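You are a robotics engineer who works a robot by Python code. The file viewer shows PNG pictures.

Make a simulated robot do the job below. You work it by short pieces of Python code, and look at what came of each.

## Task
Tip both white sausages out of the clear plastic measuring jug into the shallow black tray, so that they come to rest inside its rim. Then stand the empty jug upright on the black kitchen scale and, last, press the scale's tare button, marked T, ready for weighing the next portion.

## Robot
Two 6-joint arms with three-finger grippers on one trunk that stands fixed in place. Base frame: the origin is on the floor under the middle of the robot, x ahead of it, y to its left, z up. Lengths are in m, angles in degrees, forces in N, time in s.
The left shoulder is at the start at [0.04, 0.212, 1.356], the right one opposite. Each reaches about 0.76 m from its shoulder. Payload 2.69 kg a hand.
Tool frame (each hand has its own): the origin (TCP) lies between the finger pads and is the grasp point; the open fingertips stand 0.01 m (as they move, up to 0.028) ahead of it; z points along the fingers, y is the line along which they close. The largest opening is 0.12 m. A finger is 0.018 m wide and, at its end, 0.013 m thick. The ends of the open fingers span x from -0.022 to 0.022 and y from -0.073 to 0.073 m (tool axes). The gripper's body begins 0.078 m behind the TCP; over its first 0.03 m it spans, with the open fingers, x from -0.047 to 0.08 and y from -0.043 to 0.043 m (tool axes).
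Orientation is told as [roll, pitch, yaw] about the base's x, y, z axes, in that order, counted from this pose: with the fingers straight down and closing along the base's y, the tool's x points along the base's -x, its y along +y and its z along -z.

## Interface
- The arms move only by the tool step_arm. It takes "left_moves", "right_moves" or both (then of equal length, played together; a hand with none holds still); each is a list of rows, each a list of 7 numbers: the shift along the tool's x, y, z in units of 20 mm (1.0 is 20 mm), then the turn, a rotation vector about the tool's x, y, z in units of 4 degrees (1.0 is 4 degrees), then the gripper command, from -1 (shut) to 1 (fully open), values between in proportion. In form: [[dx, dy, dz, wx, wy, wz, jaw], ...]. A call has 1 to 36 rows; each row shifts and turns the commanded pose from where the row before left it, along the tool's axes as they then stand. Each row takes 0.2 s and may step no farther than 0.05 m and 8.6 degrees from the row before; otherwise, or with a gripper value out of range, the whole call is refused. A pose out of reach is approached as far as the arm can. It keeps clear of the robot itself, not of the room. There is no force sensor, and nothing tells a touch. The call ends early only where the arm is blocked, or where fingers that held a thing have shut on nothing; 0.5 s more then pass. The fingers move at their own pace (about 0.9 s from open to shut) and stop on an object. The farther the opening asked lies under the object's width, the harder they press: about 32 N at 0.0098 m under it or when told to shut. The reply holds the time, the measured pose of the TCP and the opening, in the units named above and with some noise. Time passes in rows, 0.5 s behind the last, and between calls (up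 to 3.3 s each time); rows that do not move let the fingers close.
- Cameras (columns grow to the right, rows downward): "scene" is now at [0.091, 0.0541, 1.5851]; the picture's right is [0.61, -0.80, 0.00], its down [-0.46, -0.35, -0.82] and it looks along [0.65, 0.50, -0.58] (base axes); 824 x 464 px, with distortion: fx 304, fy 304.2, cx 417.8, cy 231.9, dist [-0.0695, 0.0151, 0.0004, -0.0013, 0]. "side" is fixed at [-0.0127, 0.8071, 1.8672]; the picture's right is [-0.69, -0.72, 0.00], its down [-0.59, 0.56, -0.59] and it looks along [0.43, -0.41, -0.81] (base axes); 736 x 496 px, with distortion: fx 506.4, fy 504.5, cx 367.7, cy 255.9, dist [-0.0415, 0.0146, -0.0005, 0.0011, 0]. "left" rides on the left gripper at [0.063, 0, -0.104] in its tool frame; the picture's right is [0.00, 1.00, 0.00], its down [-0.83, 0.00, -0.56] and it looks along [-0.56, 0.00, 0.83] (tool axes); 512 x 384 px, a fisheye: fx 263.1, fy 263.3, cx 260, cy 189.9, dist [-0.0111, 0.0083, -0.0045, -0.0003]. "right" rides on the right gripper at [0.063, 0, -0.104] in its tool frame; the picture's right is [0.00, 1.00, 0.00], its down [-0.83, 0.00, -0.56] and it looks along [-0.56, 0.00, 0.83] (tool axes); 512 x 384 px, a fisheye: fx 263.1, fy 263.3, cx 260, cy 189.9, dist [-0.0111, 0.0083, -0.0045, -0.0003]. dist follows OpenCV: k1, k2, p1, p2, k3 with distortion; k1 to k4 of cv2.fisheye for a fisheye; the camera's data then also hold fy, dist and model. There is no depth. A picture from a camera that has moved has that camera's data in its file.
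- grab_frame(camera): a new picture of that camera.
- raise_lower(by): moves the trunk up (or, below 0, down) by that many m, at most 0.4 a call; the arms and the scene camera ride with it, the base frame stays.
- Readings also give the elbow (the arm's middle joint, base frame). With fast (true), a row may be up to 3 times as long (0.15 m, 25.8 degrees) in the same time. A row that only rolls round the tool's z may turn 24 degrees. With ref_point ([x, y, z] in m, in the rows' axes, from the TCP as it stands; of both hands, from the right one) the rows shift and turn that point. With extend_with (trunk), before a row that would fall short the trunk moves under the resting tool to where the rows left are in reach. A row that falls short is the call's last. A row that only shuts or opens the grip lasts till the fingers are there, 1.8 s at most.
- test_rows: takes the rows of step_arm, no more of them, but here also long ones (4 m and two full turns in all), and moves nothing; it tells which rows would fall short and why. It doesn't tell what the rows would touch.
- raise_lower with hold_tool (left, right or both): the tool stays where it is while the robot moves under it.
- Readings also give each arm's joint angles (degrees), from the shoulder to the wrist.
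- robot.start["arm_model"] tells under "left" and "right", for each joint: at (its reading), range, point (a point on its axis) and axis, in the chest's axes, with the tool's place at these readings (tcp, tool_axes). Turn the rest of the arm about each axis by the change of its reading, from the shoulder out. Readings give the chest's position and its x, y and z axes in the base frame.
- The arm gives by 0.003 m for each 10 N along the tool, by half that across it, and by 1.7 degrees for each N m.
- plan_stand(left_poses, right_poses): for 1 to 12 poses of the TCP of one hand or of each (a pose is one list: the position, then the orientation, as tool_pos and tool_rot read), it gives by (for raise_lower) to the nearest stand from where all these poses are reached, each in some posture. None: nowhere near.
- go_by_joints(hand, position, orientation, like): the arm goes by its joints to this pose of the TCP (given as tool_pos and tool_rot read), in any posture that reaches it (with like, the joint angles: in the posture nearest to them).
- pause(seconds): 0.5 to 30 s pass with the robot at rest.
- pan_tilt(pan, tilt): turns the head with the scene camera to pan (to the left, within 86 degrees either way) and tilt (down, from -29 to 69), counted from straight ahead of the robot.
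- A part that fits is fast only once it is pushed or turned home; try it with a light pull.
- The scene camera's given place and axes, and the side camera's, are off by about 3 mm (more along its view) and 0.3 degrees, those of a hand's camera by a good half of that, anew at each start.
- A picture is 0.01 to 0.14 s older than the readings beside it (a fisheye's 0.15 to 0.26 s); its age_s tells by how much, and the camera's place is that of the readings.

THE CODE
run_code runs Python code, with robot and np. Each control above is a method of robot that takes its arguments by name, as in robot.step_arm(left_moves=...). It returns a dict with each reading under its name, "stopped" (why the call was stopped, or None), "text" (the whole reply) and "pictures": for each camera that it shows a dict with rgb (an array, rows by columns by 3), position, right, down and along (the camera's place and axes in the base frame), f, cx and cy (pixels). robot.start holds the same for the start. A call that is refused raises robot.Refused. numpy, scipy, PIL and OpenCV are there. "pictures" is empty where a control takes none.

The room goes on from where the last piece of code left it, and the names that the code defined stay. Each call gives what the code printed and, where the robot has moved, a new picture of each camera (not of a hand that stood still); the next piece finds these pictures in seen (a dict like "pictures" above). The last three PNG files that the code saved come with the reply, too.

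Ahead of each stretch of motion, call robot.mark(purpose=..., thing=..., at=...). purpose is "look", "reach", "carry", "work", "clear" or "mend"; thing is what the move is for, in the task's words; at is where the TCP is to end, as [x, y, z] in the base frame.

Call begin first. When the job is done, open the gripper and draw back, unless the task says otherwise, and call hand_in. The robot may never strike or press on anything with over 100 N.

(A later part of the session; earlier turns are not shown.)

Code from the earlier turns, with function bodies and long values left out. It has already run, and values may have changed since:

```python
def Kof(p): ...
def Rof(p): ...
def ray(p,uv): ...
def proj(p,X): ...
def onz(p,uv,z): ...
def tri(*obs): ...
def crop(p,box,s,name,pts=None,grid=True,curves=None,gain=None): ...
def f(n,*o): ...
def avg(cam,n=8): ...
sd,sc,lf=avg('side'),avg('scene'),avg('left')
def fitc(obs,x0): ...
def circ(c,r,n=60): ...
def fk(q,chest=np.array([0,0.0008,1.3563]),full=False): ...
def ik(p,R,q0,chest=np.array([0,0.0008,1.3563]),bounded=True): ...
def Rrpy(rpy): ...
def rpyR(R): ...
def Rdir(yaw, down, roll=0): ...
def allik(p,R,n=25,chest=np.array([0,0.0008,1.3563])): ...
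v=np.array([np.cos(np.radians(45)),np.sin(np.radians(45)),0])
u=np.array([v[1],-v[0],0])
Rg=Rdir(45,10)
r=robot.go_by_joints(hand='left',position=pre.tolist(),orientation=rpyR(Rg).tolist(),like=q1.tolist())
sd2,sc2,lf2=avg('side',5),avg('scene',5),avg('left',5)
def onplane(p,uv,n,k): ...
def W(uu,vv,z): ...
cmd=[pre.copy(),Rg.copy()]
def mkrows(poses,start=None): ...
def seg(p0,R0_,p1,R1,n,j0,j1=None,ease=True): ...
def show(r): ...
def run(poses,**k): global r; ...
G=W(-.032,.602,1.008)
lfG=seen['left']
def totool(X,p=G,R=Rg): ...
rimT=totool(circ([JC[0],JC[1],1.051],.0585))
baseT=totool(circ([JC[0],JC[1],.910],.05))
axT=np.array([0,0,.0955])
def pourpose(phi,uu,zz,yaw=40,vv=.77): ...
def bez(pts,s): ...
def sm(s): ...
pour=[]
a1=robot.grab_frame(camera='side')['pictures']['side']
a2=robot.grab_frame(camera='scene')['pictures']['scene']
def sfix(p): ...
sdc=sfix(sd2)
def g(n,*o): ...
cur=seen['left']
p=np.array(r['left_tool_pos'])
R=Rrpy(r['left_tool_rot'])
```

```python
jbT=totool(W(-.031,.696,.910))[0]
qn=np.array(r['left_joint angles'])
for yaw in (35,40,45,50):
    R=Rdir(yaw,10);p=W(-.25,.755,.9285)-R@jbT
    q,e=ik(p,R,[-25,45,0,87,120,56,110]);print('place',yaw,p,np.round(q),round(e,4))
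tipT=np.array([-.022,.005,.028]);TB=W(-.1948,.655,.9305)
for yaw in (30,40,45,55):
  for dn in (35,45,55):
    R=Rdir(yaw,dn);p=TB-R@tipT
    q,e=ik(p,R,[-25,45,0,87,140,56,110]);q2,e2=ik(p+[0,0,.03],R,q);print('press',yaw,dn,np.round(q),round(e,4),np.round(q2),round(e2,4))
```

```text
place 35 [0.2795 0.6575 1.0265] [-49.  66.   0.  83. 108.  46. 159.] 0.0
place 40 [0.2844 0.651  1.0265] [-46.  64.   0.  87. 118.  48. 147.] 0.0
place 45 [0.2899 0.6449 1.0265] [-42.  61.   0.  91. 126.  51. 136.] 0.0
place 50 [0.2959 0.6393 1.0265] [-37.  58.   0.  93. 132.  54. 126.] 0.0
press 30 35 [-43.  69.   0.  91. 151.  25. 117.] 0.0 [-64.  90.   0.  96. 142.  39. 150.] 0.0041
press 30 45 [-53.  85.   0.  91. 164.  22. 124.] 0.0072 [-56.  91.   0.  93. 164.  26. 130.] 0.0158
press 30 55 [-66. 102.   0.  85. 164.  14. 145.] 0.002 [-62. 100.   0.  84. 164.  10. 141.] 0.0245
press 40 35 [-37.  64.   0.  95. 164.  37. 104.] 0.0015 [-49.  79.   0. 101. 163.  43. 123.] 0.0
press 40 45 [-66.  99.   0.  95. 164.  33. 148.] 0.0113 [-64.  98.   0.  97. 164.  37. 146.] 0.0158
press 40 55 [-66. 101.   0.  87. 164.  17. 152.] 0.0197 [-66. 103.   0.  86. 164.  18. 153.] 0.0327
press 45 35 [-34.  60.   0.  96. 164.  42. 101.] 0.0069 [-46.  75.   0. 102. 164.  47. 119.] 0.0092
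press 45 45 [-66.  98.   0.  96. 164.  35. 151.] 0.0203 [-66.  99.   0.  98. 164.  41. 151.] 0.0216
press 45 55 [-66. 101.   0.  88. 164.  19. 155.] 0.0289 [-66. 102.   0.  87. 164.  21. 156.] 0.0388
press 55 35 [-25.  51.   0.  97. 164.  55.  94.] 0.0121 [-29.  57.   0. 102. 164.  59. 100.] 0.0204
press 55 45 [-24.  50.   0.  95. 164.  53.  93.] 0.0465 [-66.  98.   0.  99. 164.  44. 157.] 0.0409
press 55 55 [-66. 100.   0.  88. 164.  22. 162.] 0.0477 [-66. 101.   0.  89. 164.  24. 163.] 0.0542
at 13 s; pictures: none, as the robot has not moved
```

```python
for yaw in (35,40,45,50):
  for dn in (25,30):
    R=Rdir(yaw,dn);p=TB-R@tipT
    q,e=ik(p,R,[-25,45,0,87,140,56,110]);q2,e2=ik(p+[0,0,.03],R,q);print('press',yaw,dn,np.round(q),round(e,4),np.round(q2),round(e2,4))
Rp=Rdir(45,10);PL=W(-.251,.757,.9285)-Rp@jbT
a0=cmd[0]+cmd[1]@axT;aE=PL+Rp@axT
path=[];n=21
top=aE+[0,0,.008]
for i in range(1,n+1):
    s=.5*i/n+.5*sm(i/n)
    ph=max(0,135-np.interp(i,[0,1,16,17,18],[0,5,126,132,135]))
    R=Rdir(40+5*sm(s),10,ph)
    a=bez([a0,a0+[0,0,.06]-u*.03,W(-.05,.765,1.09),top+[0,0,.07]+u*.0,top+[0,0,.03]],s)
    path.append((a-R@axT,R,-1))
path+=[(PL+[0,0,dz],Rp,-1) for dz in (.004,.0015,0)]
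q=qn
for p,R,j in path:
    q,e=ik(p,R,q);rm=rimT@R.T+p;bs=baseT@R.T+p
    print(np.round(q),round(e,4),'rim low',round(rm[:,2].min(),3),'base low',round(bs[:,2].min(),3),'base u',round((bs@u).mean(),3),round((bs@v).mean(),3))
t=robot.test_rows(left_moves=mkrows(path))['text'];print(t)
if t.startswith('every'):
    robot.mark(purpose='carry',thing='clear plastic measuring jug',at=PL.tolist())
    run(path)
    a1=sfix(avg('side',4));crop(a1,(200,310,400,460),5,'a.png')
```

```text
press 35 25 [-37.  57.   0.  90. 135.  32. 121.] 0.0 [-46.  67.   0.  97. 139.  40. 127.] 0.0
press 35 30 [-39.  62.   0.  92. 147.  32. 114.] 0.0 [-50.  75.   0.  99. 148.  40. 129.] 0.0
press 40 25 [-35.  54.   0.  92. 142.  38. 113.] 0.0 [-42.  64.   0.  99. 146.  44. 119.] 0.0
press 40 30 [-36.  59.   0.  94. 154.  38. 107.] 0.0 [-45.  71.   0. 101. 155.  44. 119.] 0.0
press 45 25 [-32.  52.   0.  94. 146.  43. 107.] 0.0 [-37.  60.   0. 101. 151.  49. 111.] 0.0
press 45 30 [-33.  56.   0.  96. 158.  43. 102.] 0.0 [-39.  66.   0. 102. 161.  49. 110.] 0.0
press 50 25 [-28.  49.   0.  95. 149.  49. 102.] 0.0 [-33.  56.   0. 102. 154.  54. 105.] 0.0
press 50 30 [-29.  53.   0.  97. 160.  49.  98.] 0.0 [-34.  62.   0. 103. 164.  55. 104.] 0.0004
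[ 22.   3.   0.  76. 117.  43. -63.] 0.0 rim low 0.965 base low 1.055 base u 0.097 0.799
[ 21.   4.   0.  79. 120.  44. -58.] 0.0 rim low 0.974 base low 1.049 base u 0.084 0.798
[ 20.   5.   0.  82. 123.  45. -52.] 0.0 rim low 0.985 base low 1.044 base u 0.069 0.796
[ 18.   7.   0.  86. 126.  46. -47.] 0.0 rim low 0.997 base low 1.038 base u 0.051 0.794
[ 16.   9.   0.  90. 130.  48. -41.] 0.0 rim low 1.009 base low 1.032 base u 0.03 0.792
[ 13.  13.   0.  95. 134.  50. -33.] 0.0 rim low 1.022 base low 1.026 base u 0.007 0.789
[ 10.  17.   0.  99. 138.  52. -25.] 0.0 rim low 1.035 base low 1.019 base u -0.019 0.786
[  6.  23.   0. 103. 141.  54. -14.] 0.0 rim low 1.048 base low 1.013 base u -0.047 0.782
[  1.  29.   0. 106. 144.  56.  -2.] 0.0 rim low 1.06 base low 1.006 base u -0.076 0.779
[ -5.  37.   0. 109. 146.  57.  14.] 0.0 rim low 1.071 base low 1.001 base u -0.105 0.775
[-12.  46.   0. 111. 148.  58.  31.] 0.0 rim low 1.082 base low 0.995 base u -0.133 0.771
[-20.  54.   0. 111. 148.  60.  51.] 0.0 rim low 1.092 base low 0.991 base u -0.16 0.768
[-30.  64.   0. 111. 147.  62.  73.] 0.0 rim low 1.101 base low 0.987 base u -0.183 0.765
[-40.  73.   0. 110. 146.  65.  96.] 0.0 rim low 1.109 base low 0.985 base u -0.203 0.763
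[-53.  84.   0. 108. 146.  70. 120.] 0.0 rim low 1.116 base low 0.983 base u -0.217 0.761
[-62.  90.   0. 106. 146.  74. 139.] 0.0027 rim low 1.121 base low 0.983 base u -0.227 0.759
[-65.  90.   0. 103. 144.  74. 149.] 0.0042 rim low 1.123 base low 0.983 base u -0.234 0.758
[-66.  89.   0. 102. 143.  74. 154.] 0.0038 rim low 1.121 base low 0.98 base u -0.241 0.758
[-66.  88.   0. 100. 142.  72. 154.] 0.0022 rim low 1.116 base low 0.975 base u -0.248 0.758
[-66.  87.   0. 100. 141.  71. 154.] 0.0 rim low 1.112 base low 0.971 base u -0.252 0.758
[-59.  81.   0.  99. 138.  66. 149.] 0.0 rim low 1.108 base low 0.966 base u -0.252 0.758
[-43.  63.   0.  91. 127.  52. 137.] 0.0 rim low 1.074 base low 0.932 base u -0.252 0.758
[-42.  62.   0.  91. 126.  51. 137.] 0.0 rim low 1.071 base low 0.93 base u -0.252 0.758
[-42.  61.   0.  90. 126.  51. 137.] 0.0 rim low 1.07 base low 0.928 base u -0.252 0.758
left hand would fall short: row 16, 17, 18 (row 16: the arm can't take that pose from this posture; short by 0.019 m and 7.0 degrees; another posture of the arm reaches the last pose; with extend_with the robot looks for a place from which the rows are in reach)
at 13 s; pictures: scene, side
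```

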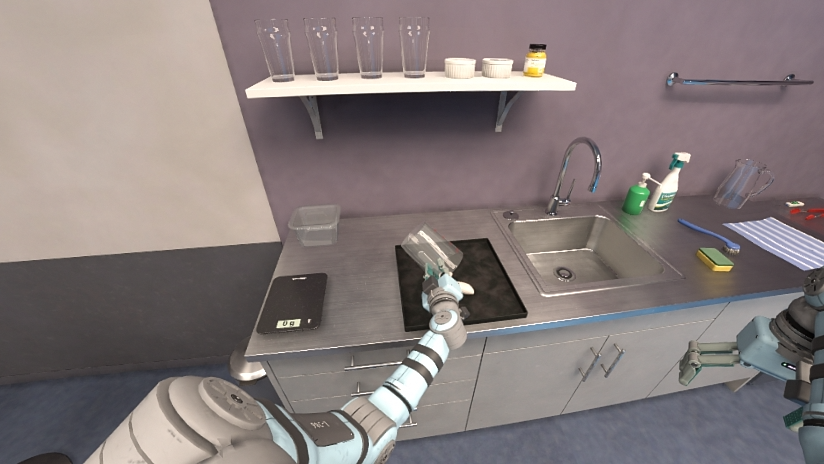

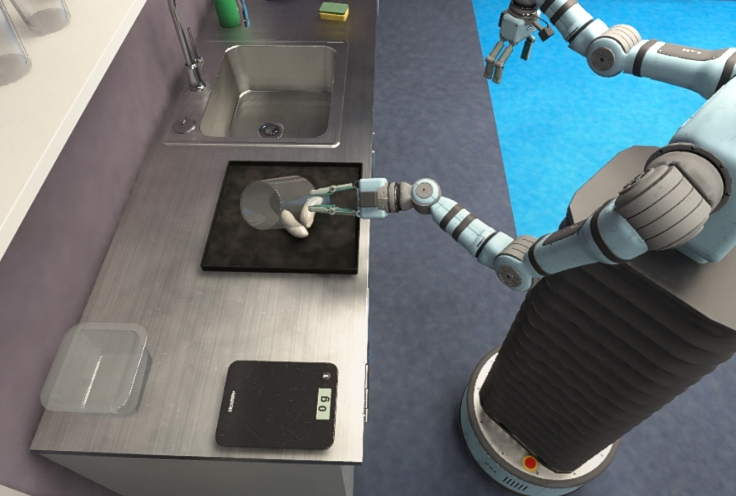

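```python
Rp=Rdir(50,10);PL=W(-.252,.758,.9285)-Rp@jbT;aE=PL+Rp@axT
from scipy.interpolate import PchipInterpolator as PC
I=[0,4,8,12,16,18,20,21,22,23]
fu=PC(I,[a0@u,.115,.025,-.085,-.195,-.235,-.251,aE@u,aE@u,aE@u])
fz=PC(I,[a0[2],1.062,1.068,1.066,aE[2]+.036,aE[2]+.024,aE[2]+.01,aE[2]+.005,aE[2]+.002,aE[2]])
path=[]
for i in range(1,24):
    ph=max(0,135-np.interp(i,[0,1,16,17,18],[0,5,126,132,135]))
    s=sm(i/19);R=Rdir(40+10*s,10,ph)
    path.append((W(float(fu(i)),a0@v+(aE-a0)@v*s,float(fz(i)))-R@axT,R,-1))
q=qn
for p,R,j in path:
    q,e=ik(p,R,q);rm=rimT@R.T+p;bs=baseT@R.T+p
    print(np.round(q),round(e,4),'rim low',round(rm[:,2].min(),3),'base low',round(bs[:,2].min(),3),'base u',round((bs@u).mean(),3),round((bs@v).mean(),3))
t=robot.test_rows(left_moves=mkrows(path))['text'];print(t)
if t.startswith('every'):
    robot.mark(purpose='carry',thing='clear plastic measuring jug',at=PL.tolist())
    run(path)
    a1=sfix(avg('side',4));crop(a1,(200,310,400,460),5,'a.png')
```

```text
[ 22.   4.   0.  77. 118.  43. -64.] 0.0 rim low 0.966 base low 1.056 base u 0.094 0.798
[ 20.   5.   0.  80. 121.  44. -58.] 0.0 rim low 0.974 base low 1.05 base u 0.076 0.797
[ 19.   6.   0.  83. 124.  46. -52.] 0.0 rim low 0.983 base low 1.042 base u 0.058 0.795
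[ 17.   8.   0.  87. 126.  47. -45.] 0.0 rim low 0.992 base low 1.033 base u 0.039 0.792
[ 15.  10.   0.  90. 128.  48. -38.] 0.0 rim low 1.001 base low 1.024 base u 0.019 0.789
[ 12.  13.   0.  93. 131.  50. -30.] 0.0 rim low 1.011 base low 1.014 base u -0.004 0.785
[  9.  16.   0.  97. 134.  51. -21.] 0.0 rim low 1.021 base low 1.005 base u -0.029 0.781
[  6.  20.   0. 100. 136.  53. -11.] 0.0 rim low 1.031 base low 0.997 base u -0.052 0.778
[  3.  24.   0. 102. 138.  55.  -0.] 0.0 rim low 1.042 base low 0.988 base u -0.074 0.774
[ -1.  29.   0. 104. 140.  56.  12.] 0.0 rim low 1.053 base low 0.982 base u -0.096 0.77
[ -5.  34.   0. 106. 141.  58.  25.] 0.0 rim low 1.063 base low 0.976 base u -0.118 0.767
[-10.  40.   0. 107. 143.  59.  39.] 0.0 rim low 1.074 base low 0.972 base u -0.138 0.764
[-15.  45.   0. 107. 143.  60.  54.] 0.0 rim low 1.082 base low 0.968 base u -0.158 0.762
[-21.  50.   0. 107. 143.  60.  70.] 0.0 rim low 1.088 base low 0.964 base u -0.177 0.76
[-26.  55.   0. 105. 142.  60.  87.] 0.0 rim low 1.092 base low 0.96 base u -0.194 0.759
[-31.  59.   0. 104. 141.  60. 103.] 0.0 rim low 1.096 base low 0.958 base u -0.208 0.759
[-36.  62.   0. 101. 140.  60. 116.] 0.0 rim low 1.097 base low 0.956 base u -0.222 0.759
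[-38.  63.   0.  99. 138.  59. 123.] 0.0 rim low 1.094 base low 0.952 base u -0.235 0.759
[-39.  62.   0.  97. 136.  58. 126.] 0.0 rim low 1.086 base low 0.945 base u -0.246 0.758
[-38.  61.   0.  95. 134.  56. 127.] 0.0 rim low 1.08 base low 0.938 base u -0.251 0.758
[-38.  59.   0.  93. 133.  55. 127.] 0.0 rim low 1.074 base low 0.933 base u -0.253 0.758
[-37.  59.   0.  93. 132.  54. 127.] 0.0 rim low 1.072 base low 0.93 base u -0.253 0.758
[-36.  58.   0.  92. 132.  54. 127.] 0.0 rim low 1.07 base low 0.928 base u -0.253 0.758
every row is in reach
stopped None clock 18.4 pos [0.2973 0.6442 1.0258] u,v -0.2453 0.6657 grip 0.0212 q [-36.3, 57.7, 0.0, 91.7, 131.0, 53.3, 127.4] chest [0.0001, 0.0011, 1.3563]
 err [ 0.0007  0.0014 -0.0007] [-0.0194  0.2025 -0.2212]
at 18 s; pictures: scene, left, side, a.png
```

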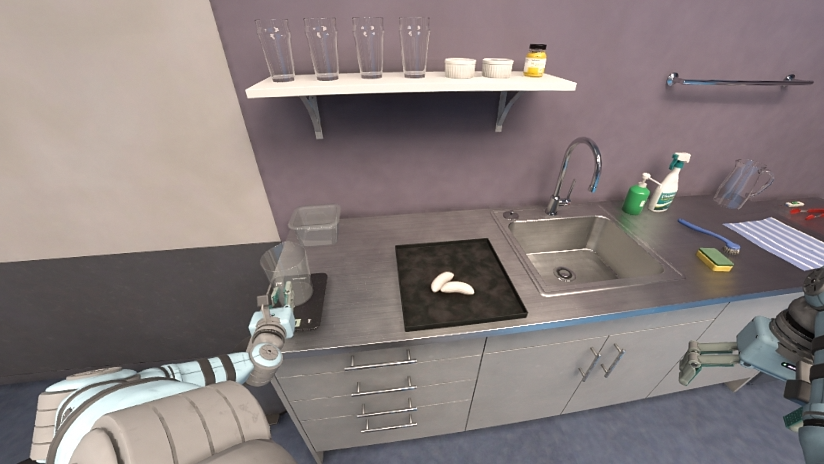

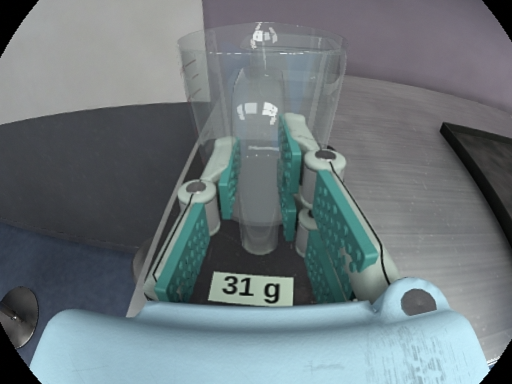

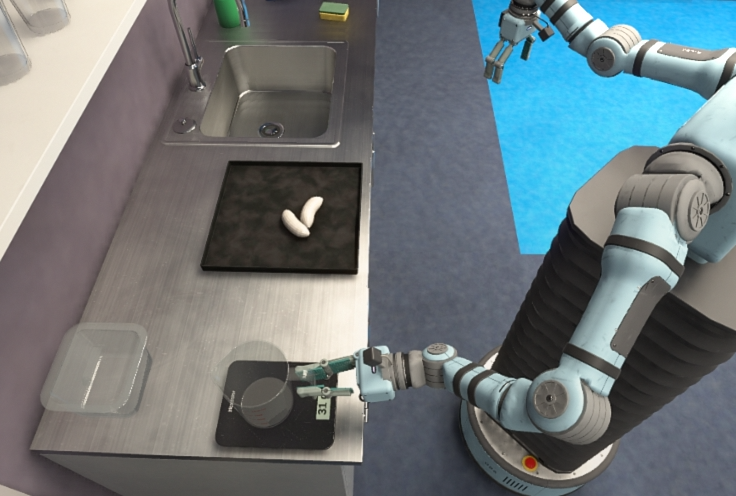

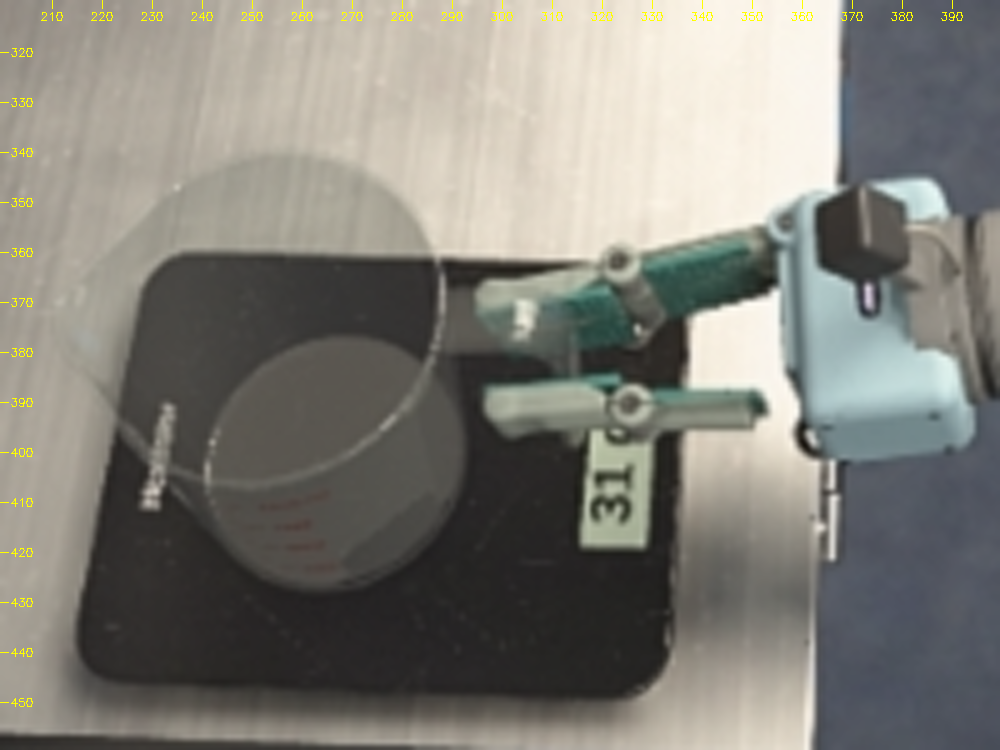

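```python
lfP=seen['left']
for uv in [(292.5,305),(208,299),(293.5,277),(213.5,272)]:
    X=onz(lfP,uv,.928);print('disp',X@u,X@v)
Rq=Rdir(46,28);PP=TB+[0,0,.015]-Rq@tipT
bk=-np.array([np.cos(np.radians(50)),np.sin(np.radians(50)),0])
B=PL+bk*.05
rel=[(PL,Rp,-.2)]+[(PL+bk*d,Rp,-.2) for d in (.012,.032,.05)]
app=[];n=7
for i in range(1,n+1):
    s=.5*i/n+.5*sm(i/n)
    app.append((bez([B,B+u*.035+[0,0,-.012],PP-v*.018+[0,0,.012],PP],s),Rdir(50-4*s,10+18*s),max(-1,-.2-.2*i)))
q=np.array(r['left_joint angles'])
for p,R,j in rel+app:
    q,e=ik(p,R,q);th=p+R@np.array([.009,-.013-.03*(j+1),.028]);print(np.round(q),round(e,4),'thumb',round(th@u,3),round(th@v,3),round(th[2],3))
t=robot.test_rows(left_moves=mkrows(rel+app+[(PP-[0,0,.02],Rq,-1)]))['text'];print(t)
if t.startswith('every'):
    robot.mark(purpose='clear',thing='clear plastic measuring jug',at=B.tolist())
    run(rel)
    if not r['stopped']:
        robot.mark(purpose='reach',thing='tare button',at=PP.tolist())
        run(app)
        l3,s3,c3=avg('left',4),sfix(avg('side',4)),avg('scene',4)
        p=np.array(r['left_tool_pos']);R=Rrpy(r['left_tool_rot']);tp=p+R@tipT
        pts=[tp,[tp[0],tp[1],TB[2]]]
        crop(l3,(160,110,340,270),6,'a.png',pts=proj(l3,pts));crop(s3,(295,345,375,425),11,'b.png',pts=proj(s3,pts));crop(c3,(270,285,340,345),12,'c.png',pts=proj(c3,pts))
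```

```text
disp -0.21912359756435956 0.6446178154149755
disp -0.279870719045524 0.6437338713620803
disp -0.21877934257872828 0.6677863667151337
disp -0.27984708755917187 0.6668109297542159
[-36.  58.   0.  92. 132.  54. 127.] 0.0 thumb -0.284 0.69 1.031
[-39.  58.   0.  95. 132.  56. 127.] 0.0 thumb -0.283 0.678 1.031
[-42.  58.   0.  99. 131.  60. 127.] 0.0 thumb -0.281 0.658 1.031
[-45.  57.   0. 103. 130.  63. 127.] 0.0 thumb -0.28 0.64 1.031
[-44.  57.   0. 104. 132.  62. 124.] 0.0 thumb -0.264 0.641 1.026
[-42.  56.   0. 104. 135.  60. 120.] 0.0 thumb -0.247 0.643 1.018
[-40.  56.   0. 104. 139.  58. 116.] 0.0 thumb -0.231 0.647 1.007
[-38.  56.   0. 103. 144.  55. 113.] 0.0 thumb -0.218 0.652 0.996
[-37.  57.   0. 102. 148.  52. 110.] 0.0 thumb -0.215 0.658 0.986
[-35.  57.   0. 100. 153.  49. 107.] 0.0 thumb -0.213 0.664 0.978
[-34.  58.   0.  99. 156.  47. 105.] 0.0 thumb -0.213 0.669 0.973
every row is in reach
stopped None clock 19.9 pos [0.2633 0.6034 1.0281] u,v -0.2405 0.6128 grip 0.0482 q [-46.1, 58.0, 0.0, 103.0, 130.2, 63.2, 127.9] chest [-0.0003, 0.0006, 1.3563]
 err [-0.0012 -0.0011  0.0016] [-0.3063 -0.2996 -0.0723]
stopped None clock 21.7 pos [0.3124 0.5949 0.9782] u,v -0.1998 0.6416 grip 0.0 q [-34.4, 58.1, 0.0, 98.7, 155.7, 47.5, 105.6] chest [0.0001, 0.001, 1.3563]
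 err [0.0006 0.0009 0.0001] [ 0.1     0.1    -0.0001]
at 22 s; pictures: scene, left, side, a.png, b.png, c.png
```

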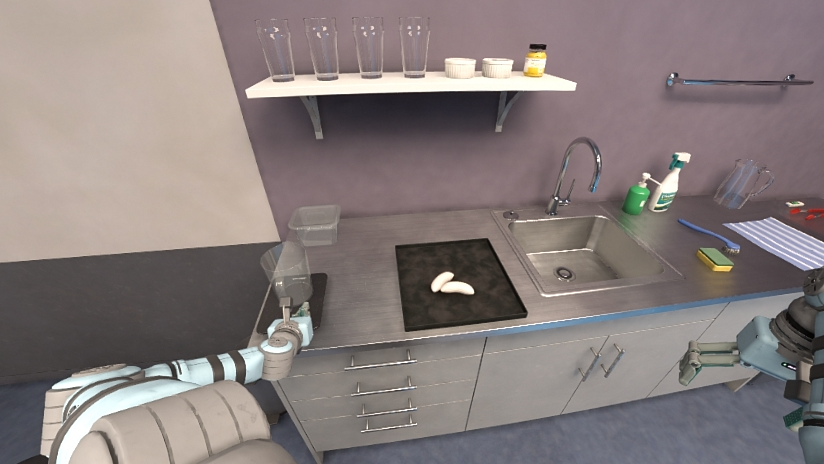

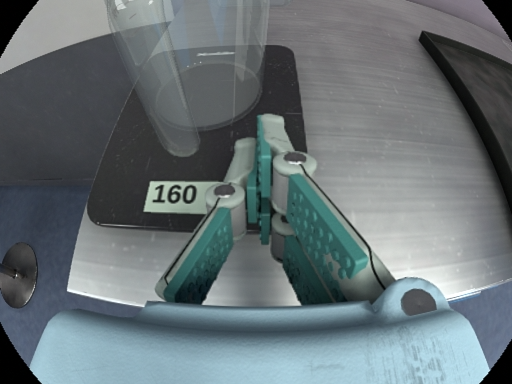

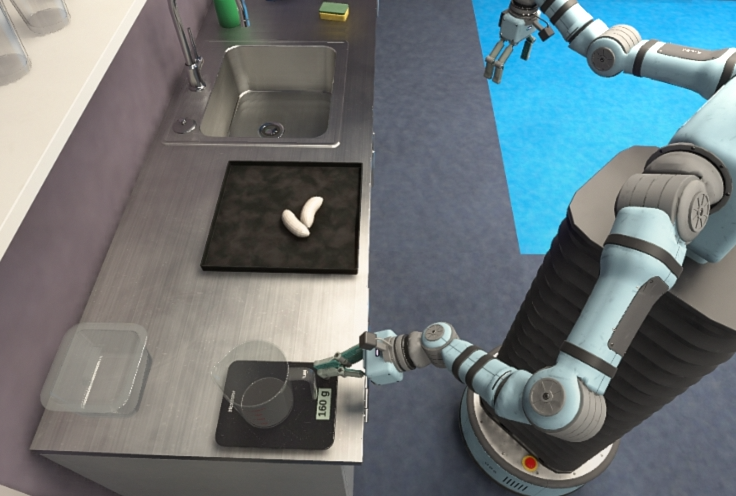

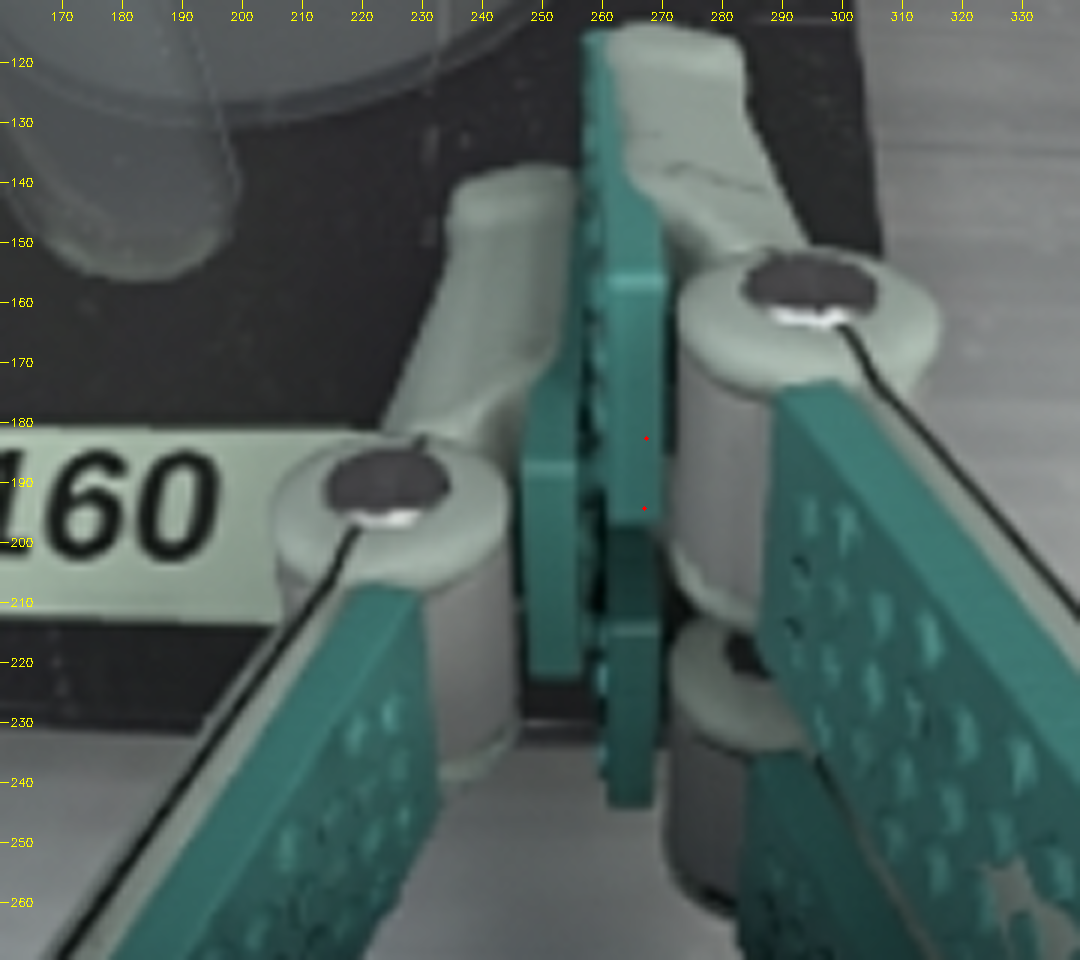

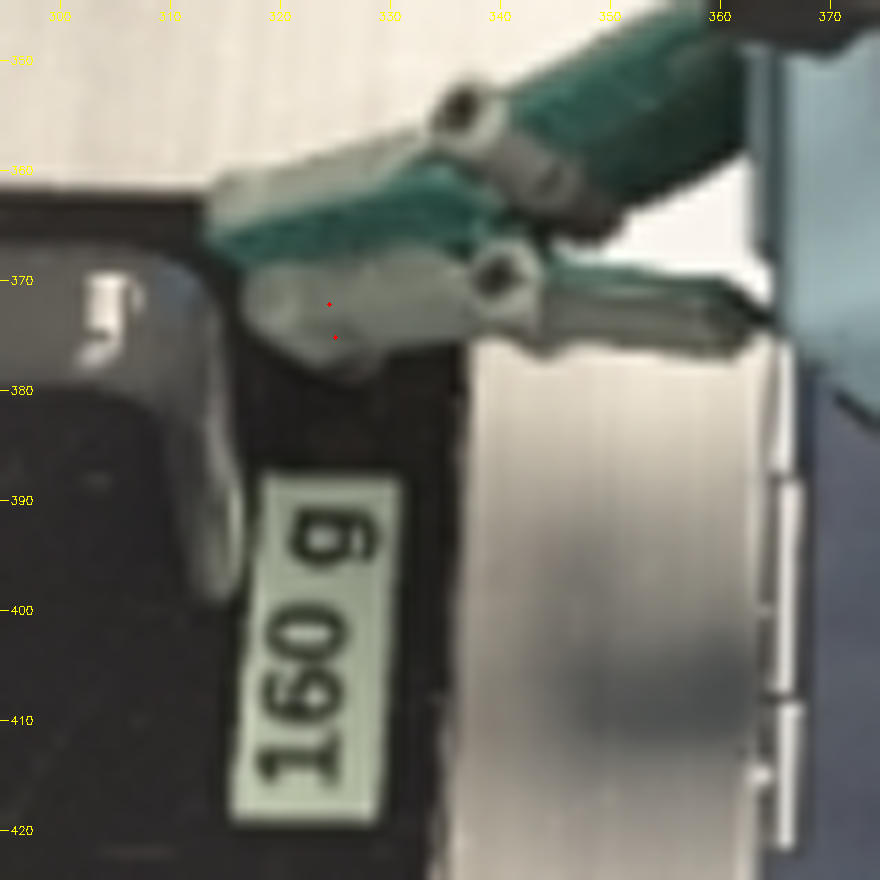

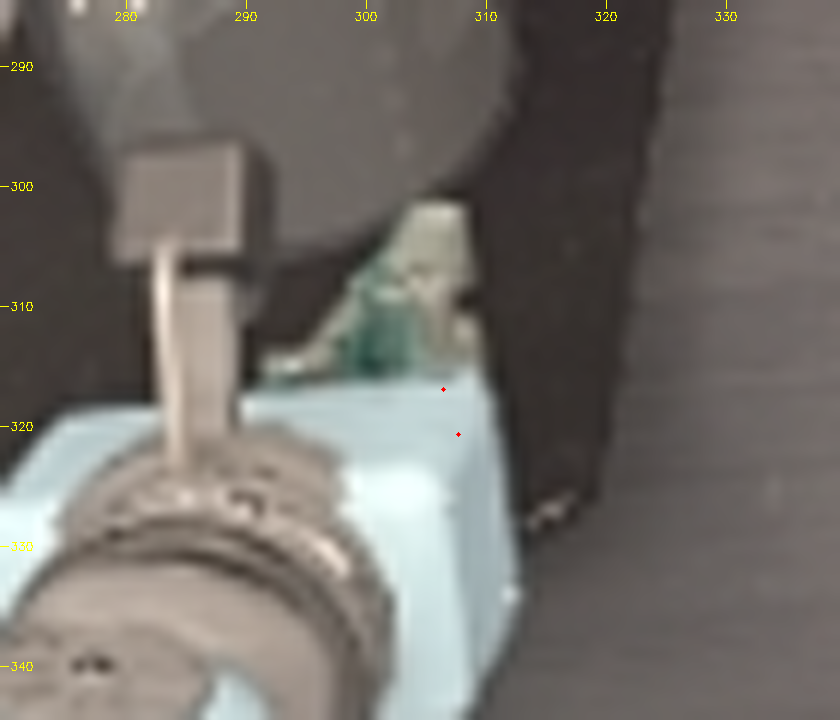

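```python
p=np.array(r['left_tool_pos']);R=Rrpy(r['left_tool_rot'])
X=onplane(l3,(258,115),R[:,0],R[:,0]@p+.022);tz=(X-p)@R;print('upper tip in tool',tz)
dz=float(np.clip(.028-tz[2],0,.004));print(dz)
P0=PP+Rq[:,2]*dz
pr=[(P0-[0,0,d],Rq,-1) for d in (.008,.0135,.0165,.0185,.0185)]+[(P0-[0,0,d],Rq,-1) for d in (.011,0)]
robot.mark(purpose='work',thing='tare button',at=pr[3][0].tolist())
run(pr)
s4=sfix(avg('side',3));crop(s4,(200,310,400,460),5,'a.png')
```

```text
upper tip in tool [ 0.022  -0.0001  0.0208]
0.004
stopped None clock 23.5 pos [0.3164 0.5979 0.976 ] u,v -0.1991 0.6465 grip 0.0 q [-33.0, 57.6, 0.0, 97.2, 156.2, 46.3, 104.5] chest [-0.0002, 0.0006, 1.3563]
 err [ 0.0021  0.0013 -0.0002] [ 0.1     0.1    -0.0001]
at 24 s; pictures: scene, left, side, a.png
```

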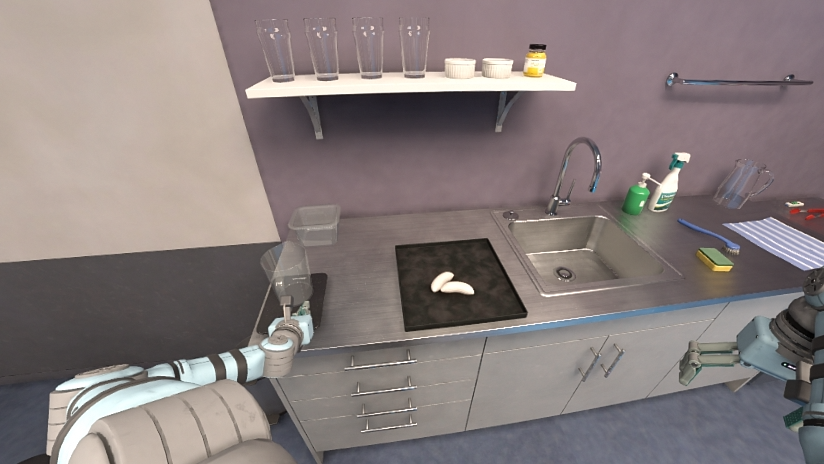

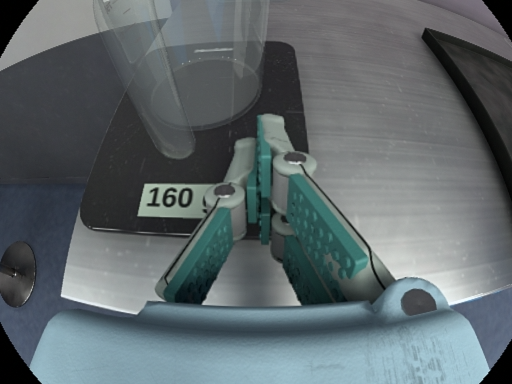

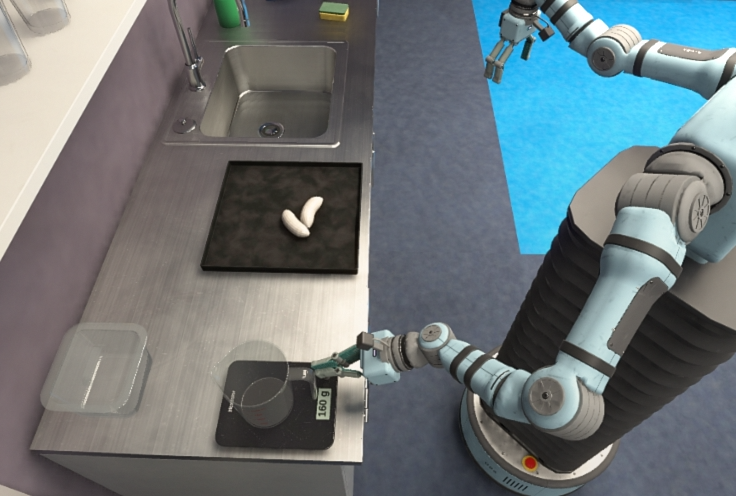

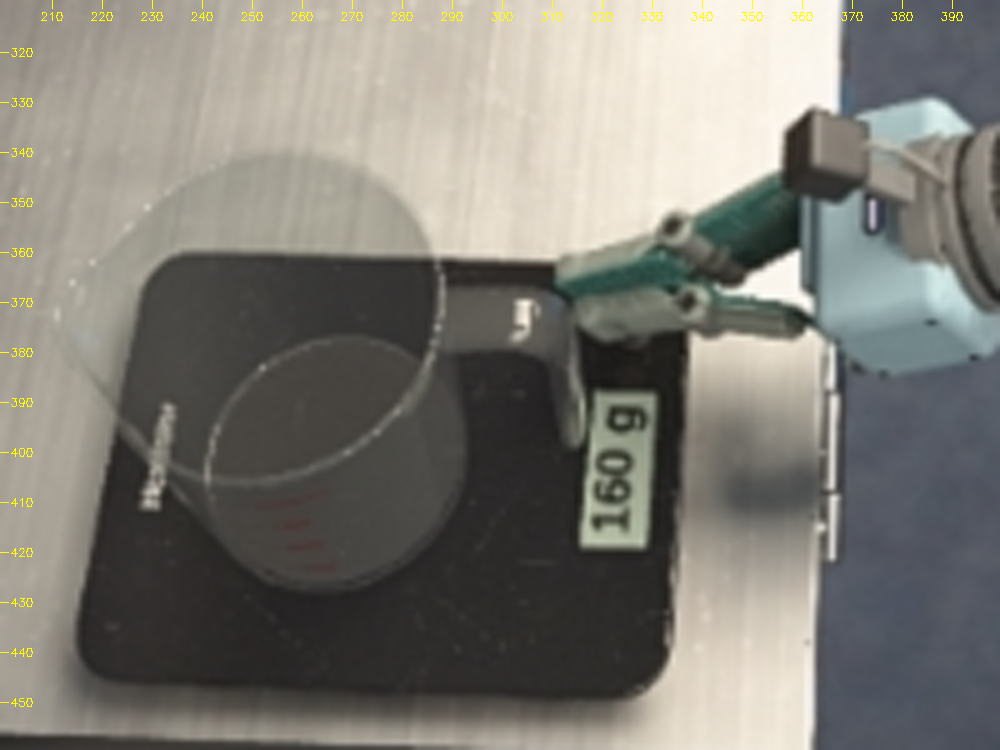

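```python
l4,s4,c4=avg('left',5),sfix(avg('side',5)),avg('scene',5)
rs=[robot.grab_frame(camera='left') for i in range(4)]
print(rs[0]['text']);print([x['pictures']['left']['position'] for x in rs])
p=np.array(r['left_tool_pos']);R=Rrpy(r['left_tool_rot'])
def box(x0,x1,y0,y1,z): return np.array([(x0,y0,z),(x1,y0,z),(x1,y1,z),(x0,y1,z),(x0,y0,z)])@R.T+p
zt=.022
cs=[box(.004,.022,0,.013,zt),box(-.022,-.004,0,.013,zt),box(-.009,.009,-.013,0,zt),circ(TB,.008),np.array([W(-.219,.643,.9275),W(-.280,.643,.9275),W(-.280,.6675,.9275),W(-.219,.6675,.9275),W(-.219,.643,.9275)])]
crop(l4,(125,100,335,270),5,'a.png',curves=cs);crop(s4,(295,345,375,425),11,'b.png',curves=cs);crop(s4,(295,345,375,425),11,'c.png',gain=(0,1.8))
```

```text
taken
[array([0.2728, 0.5517, 1.0811]), array([0.2728, 0.5517, 1.0811]), array([0.2728, 0.5517, 1.0811]), array([0.2728, 0.5517, 1.0811])]
at 24 s; pictures: a.png, b.png, c.png
```

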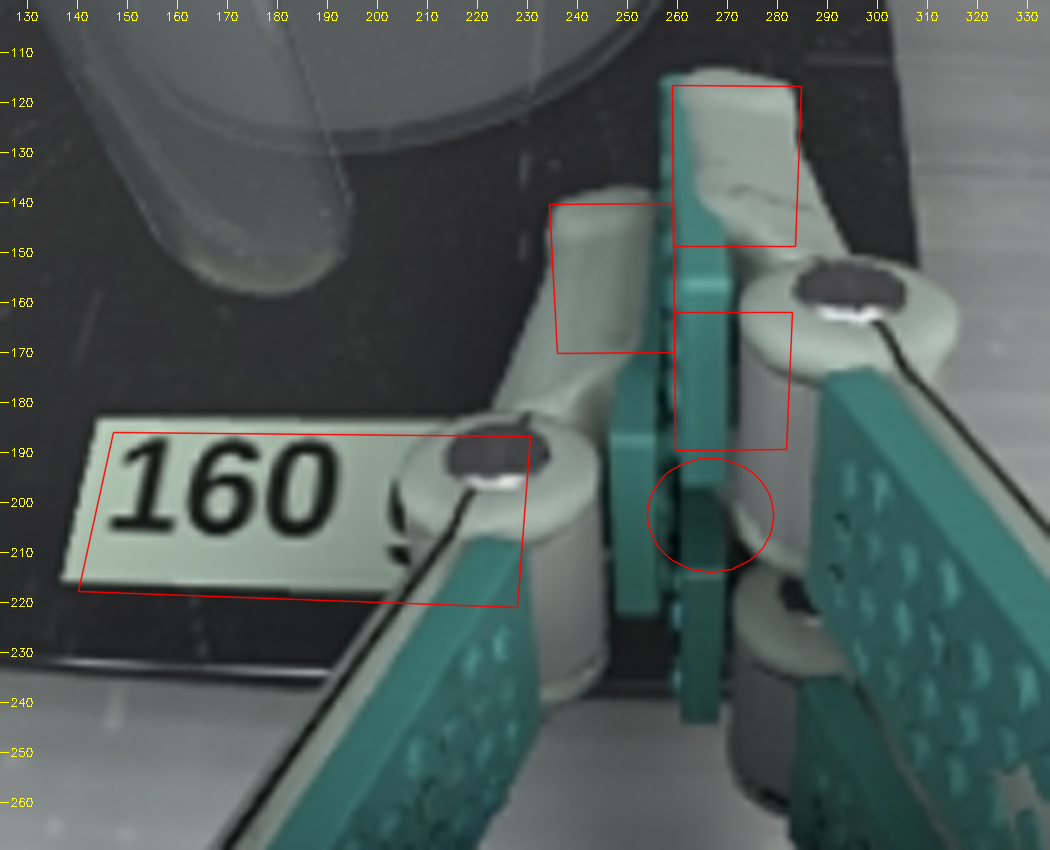

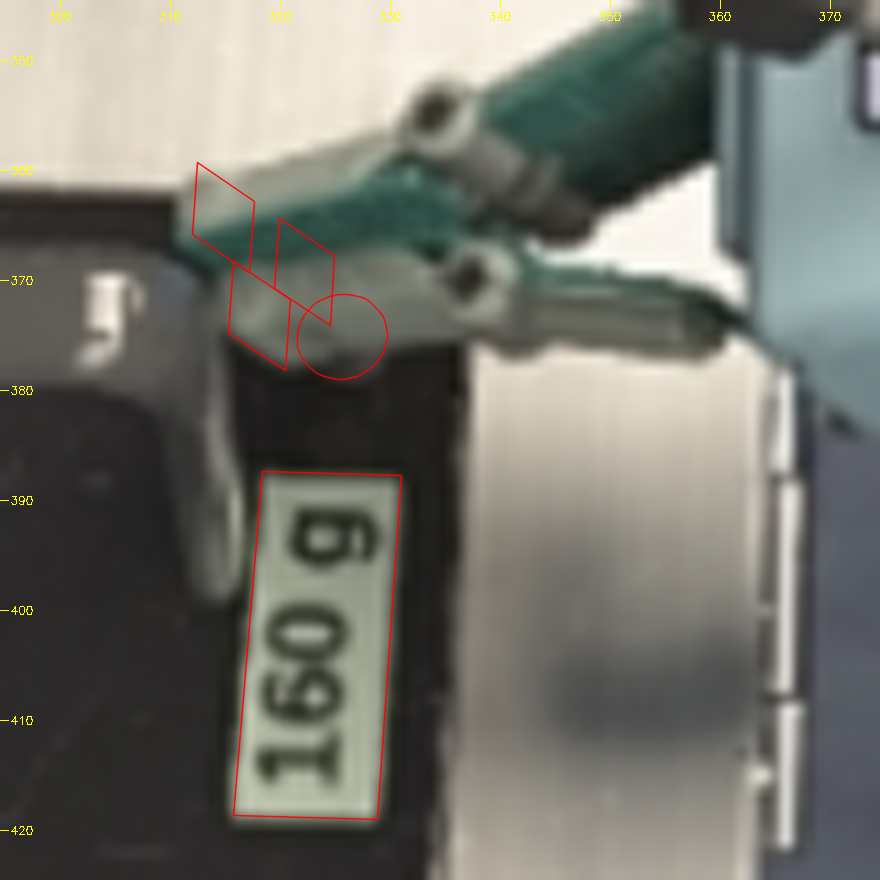

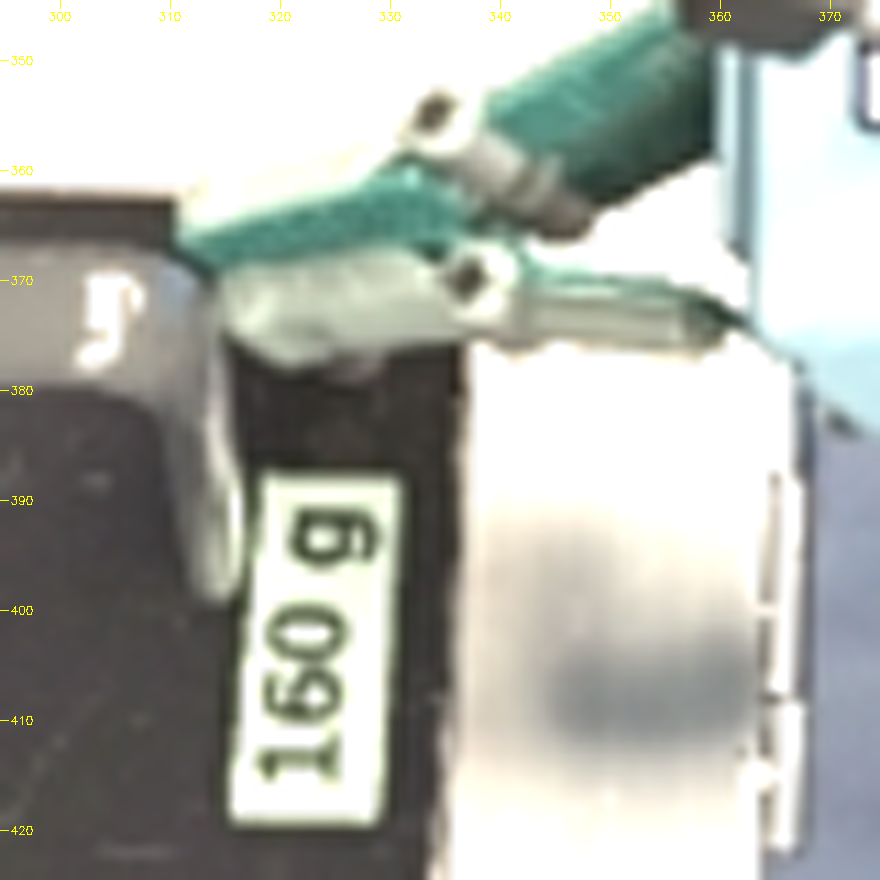

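```python
from scipy.ndimage import map_coordinates
def edge(pic,z,axis,c0,others,span=.012):
    im=np.asarray(pic['rgb'],float).mean(2);ts=np.linspace(c0-span,c0+span,241);res=[]
    for o in others:
        X=np.array([W(t,o,z) if axis=='u' else W(o,t,z) for t in ts]);uv=proj(pic,X)
        pr_=map_coordinates(im,[uv[:,1],uv[:,0]],order=3);gr=np.abs(np.gradient(pr_));res.append(ts[gr.argmax()])
    return np.array(res)
print('side L',edge(s4,.928,'u',-.334,[.66,.68,.70]),'R',edge(sdc,.928,'u',-.165,[.70,.74,.78]),'back',edge(sdc,.928,'v',.851,[-.22,-.2]),'front',edge(sdc,.928,'v',.632,[-.29,-.26],.006))
print('side disp',edge(sdc,.928,'u',-.28,[.645,.665],.005),edge(sdc,.928,'u',-.219,[.645,.665],.005))
for z in (.922,.925,.928,.931):
    print(z,'hand L',edge(l4,z,'u',-.334,[.66,.68,.70]),'R',edge(l4,z,'u',-.165,[.72,.74,.78]),'back',edge(l4,z,'v',.851,[-.195,-.19]),'front',edge(l4,z,'v',.632,[-.29,-.26],.006))
    print('    disp in lfP',edge(lfP,z,'u',-.28,[.648,.664],.005),edge(lfP,z,'u',-.219,[.648,.664],.005))
print(l4['position'],l3['position'],cmd[0],cmd[0]+cmd[1]@np.array([.063,0,-.104]))
```

```text
side L [-0.3362 -0.345  -0.3357] R [-0.1667 -0.1666 -0.1665] back [0.8501 0.8499] front [0.6337 0.6306]
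side disp [-0.2804 -0.2803] [-0.2203 -0.2199]
0.922 hand L [-0.3427 -0.3424 -0.3425] R [-0.163  -0.1629 -0.1635] back [0.8611 0.8626] front [0.6327 0.6356]
    disp in lfP [-0.2814 -0.2812] [-0.2187 -0.2187]
0.925 hand L [-0.3404 -0.3393 -0.3398] R [-0.1634 -0.164  -0.164 ] back [0.8628 0.8628] front [0.6318 0.6346]
    disp in lfP [-0.2808 -0.2807] [-0.2189 -0.219 ]
0.928 hand L [-0.3374 -0.3372 -0.3369] R [-0.164  -0.1644 -0.1643] back [0.8574 0.8574] front [0.6309 0.6334]
    disp in lfP [-0.2798 -0.2802] [-0.2192 -0.2191]
0.931 hand L [-0.3348 -0.3342 -0.334 ] R [-0.1653 -0.1649 -0.165 ] back [0.852  0.8521] front [0.6299 0.6324]
    disp in lfP [-0.2791 -0.2791] [-0.2195 -0.2193]
[0.2728 0.5517 1.0811] [0.2692 0.5479 1.0814] [0.3143 0.5966 0.9762] [0.271  0.5518 1.0806]
at 24 s; pictures: none, as the robot has not moved
```

```python
r=robot.pause(seconds=1.5);show(r)
l5=avg('left',2);crop(l5,(60,20,335,270),3,'a.png')
```

```text
stopped None clock 25.0 pos [0.3165 0.5981 0.9757] u,v -0.1991 0.6467 grip 0.0 q [-32.9, 57.4, 0.0, 97.2, 156.1, 46.3, 104.4] chest [-0.0001, 0.0008, 1.3563]
 err [ 0.0022  0.0015 -0.0005] [ 0.1     0.1    -0.0001]
at 25 s; pictures: scene, side, a.png
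```

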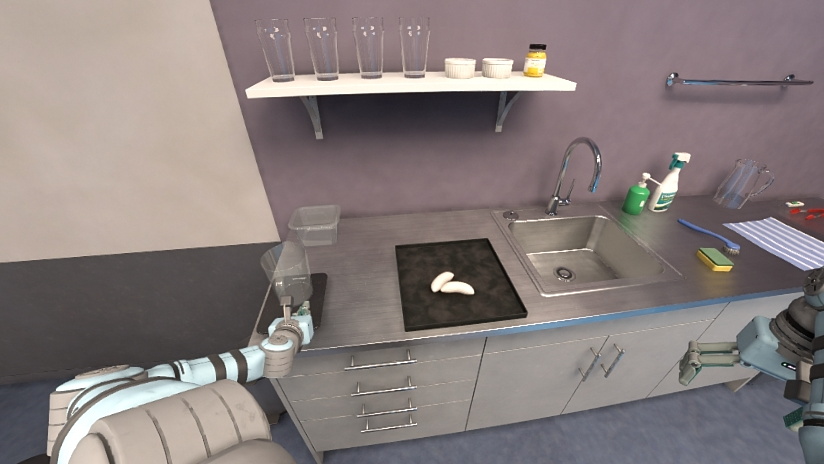

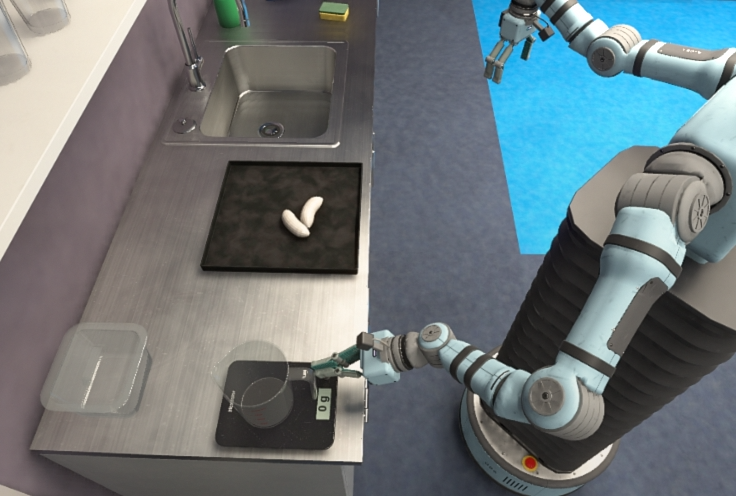

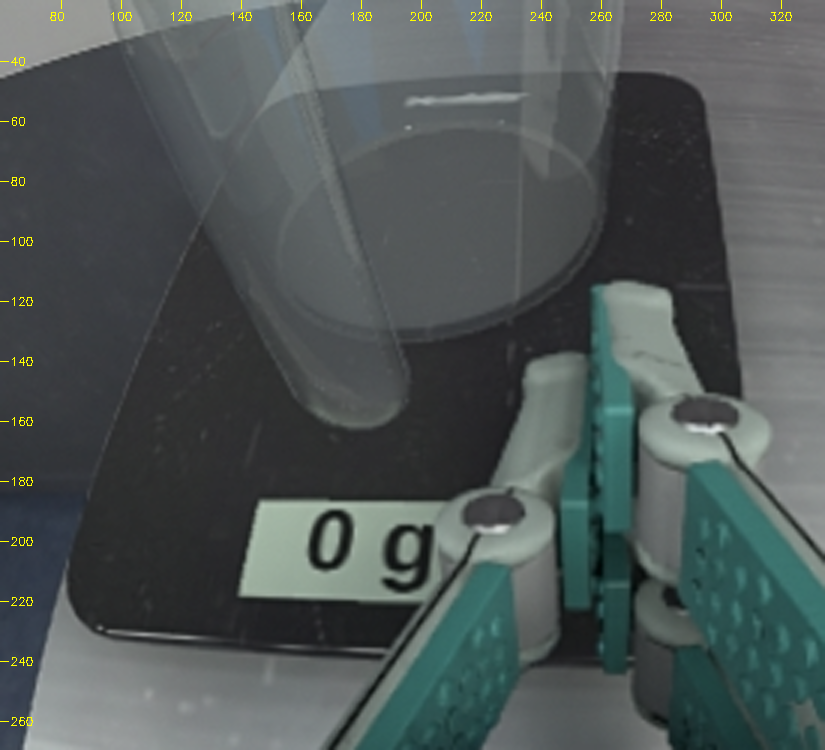

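```python
E=cmd[0]-v*.10+u*.06+[0,0,.05]
ps=seg(cmd[0],cmd[1],E,Rdir(48,22),8,-1)
js=[-1,-1,-1,-.6,-.2,.2,.6,1]
ps=[(p,R,j) for (p,R,_),j in zip(ps,js)]
q=np.array(r['left_joint angles'])
for p,R,j in ps:
    q,e=ik(p,R,q);print(np.round(q),round(e,4))
t=robot.test_rows(left_moves=mkrows(ps))['text'];print(t)
if t.startswith('every'):
    robot.mark(purpose='clear',thing='tare button',at=E.tolist())
    run(ps)
    crop(avg('side',3),(170,140,450,480),3,'a.png')
```

```text
[-34.  57.   0. 100. 155.  49. 105.] 0.0
[-36.  57.   0. 104. 154.  53. 105.] 0.0
[-37.  56.   0. 109. 153.  57. 104.] 0.0
[-38.  54.   0. 113. 151.  61. 102.] 0.0
[-38.  51.   0. 117. 149.  64. 100.] 0.0
[-38.  48.   0. 121. 147.  67.  97.] 0.0
[-38.  45.   0. 124. 145.  69.  94.] 0.0
[-38.  42.   0. 126. 143.  70.  91.] 0.0
every row is in reach
stopped None clock 27.1 pos [0.2873 0.484  1.0259] u,v -0.1391 0.5454 grip 0.1204 q [-37.3, 43.1, 0.0, 125.9, 143.9, 70.1, 91.4] chest [-0.0002, 0.0004, 1.3563]
 err [ 0.0013  0.0006 -0.0003] [ 0.1147 -0.1998  0.0758]
at 27 s; pictures: scene, left, side, a.png
```

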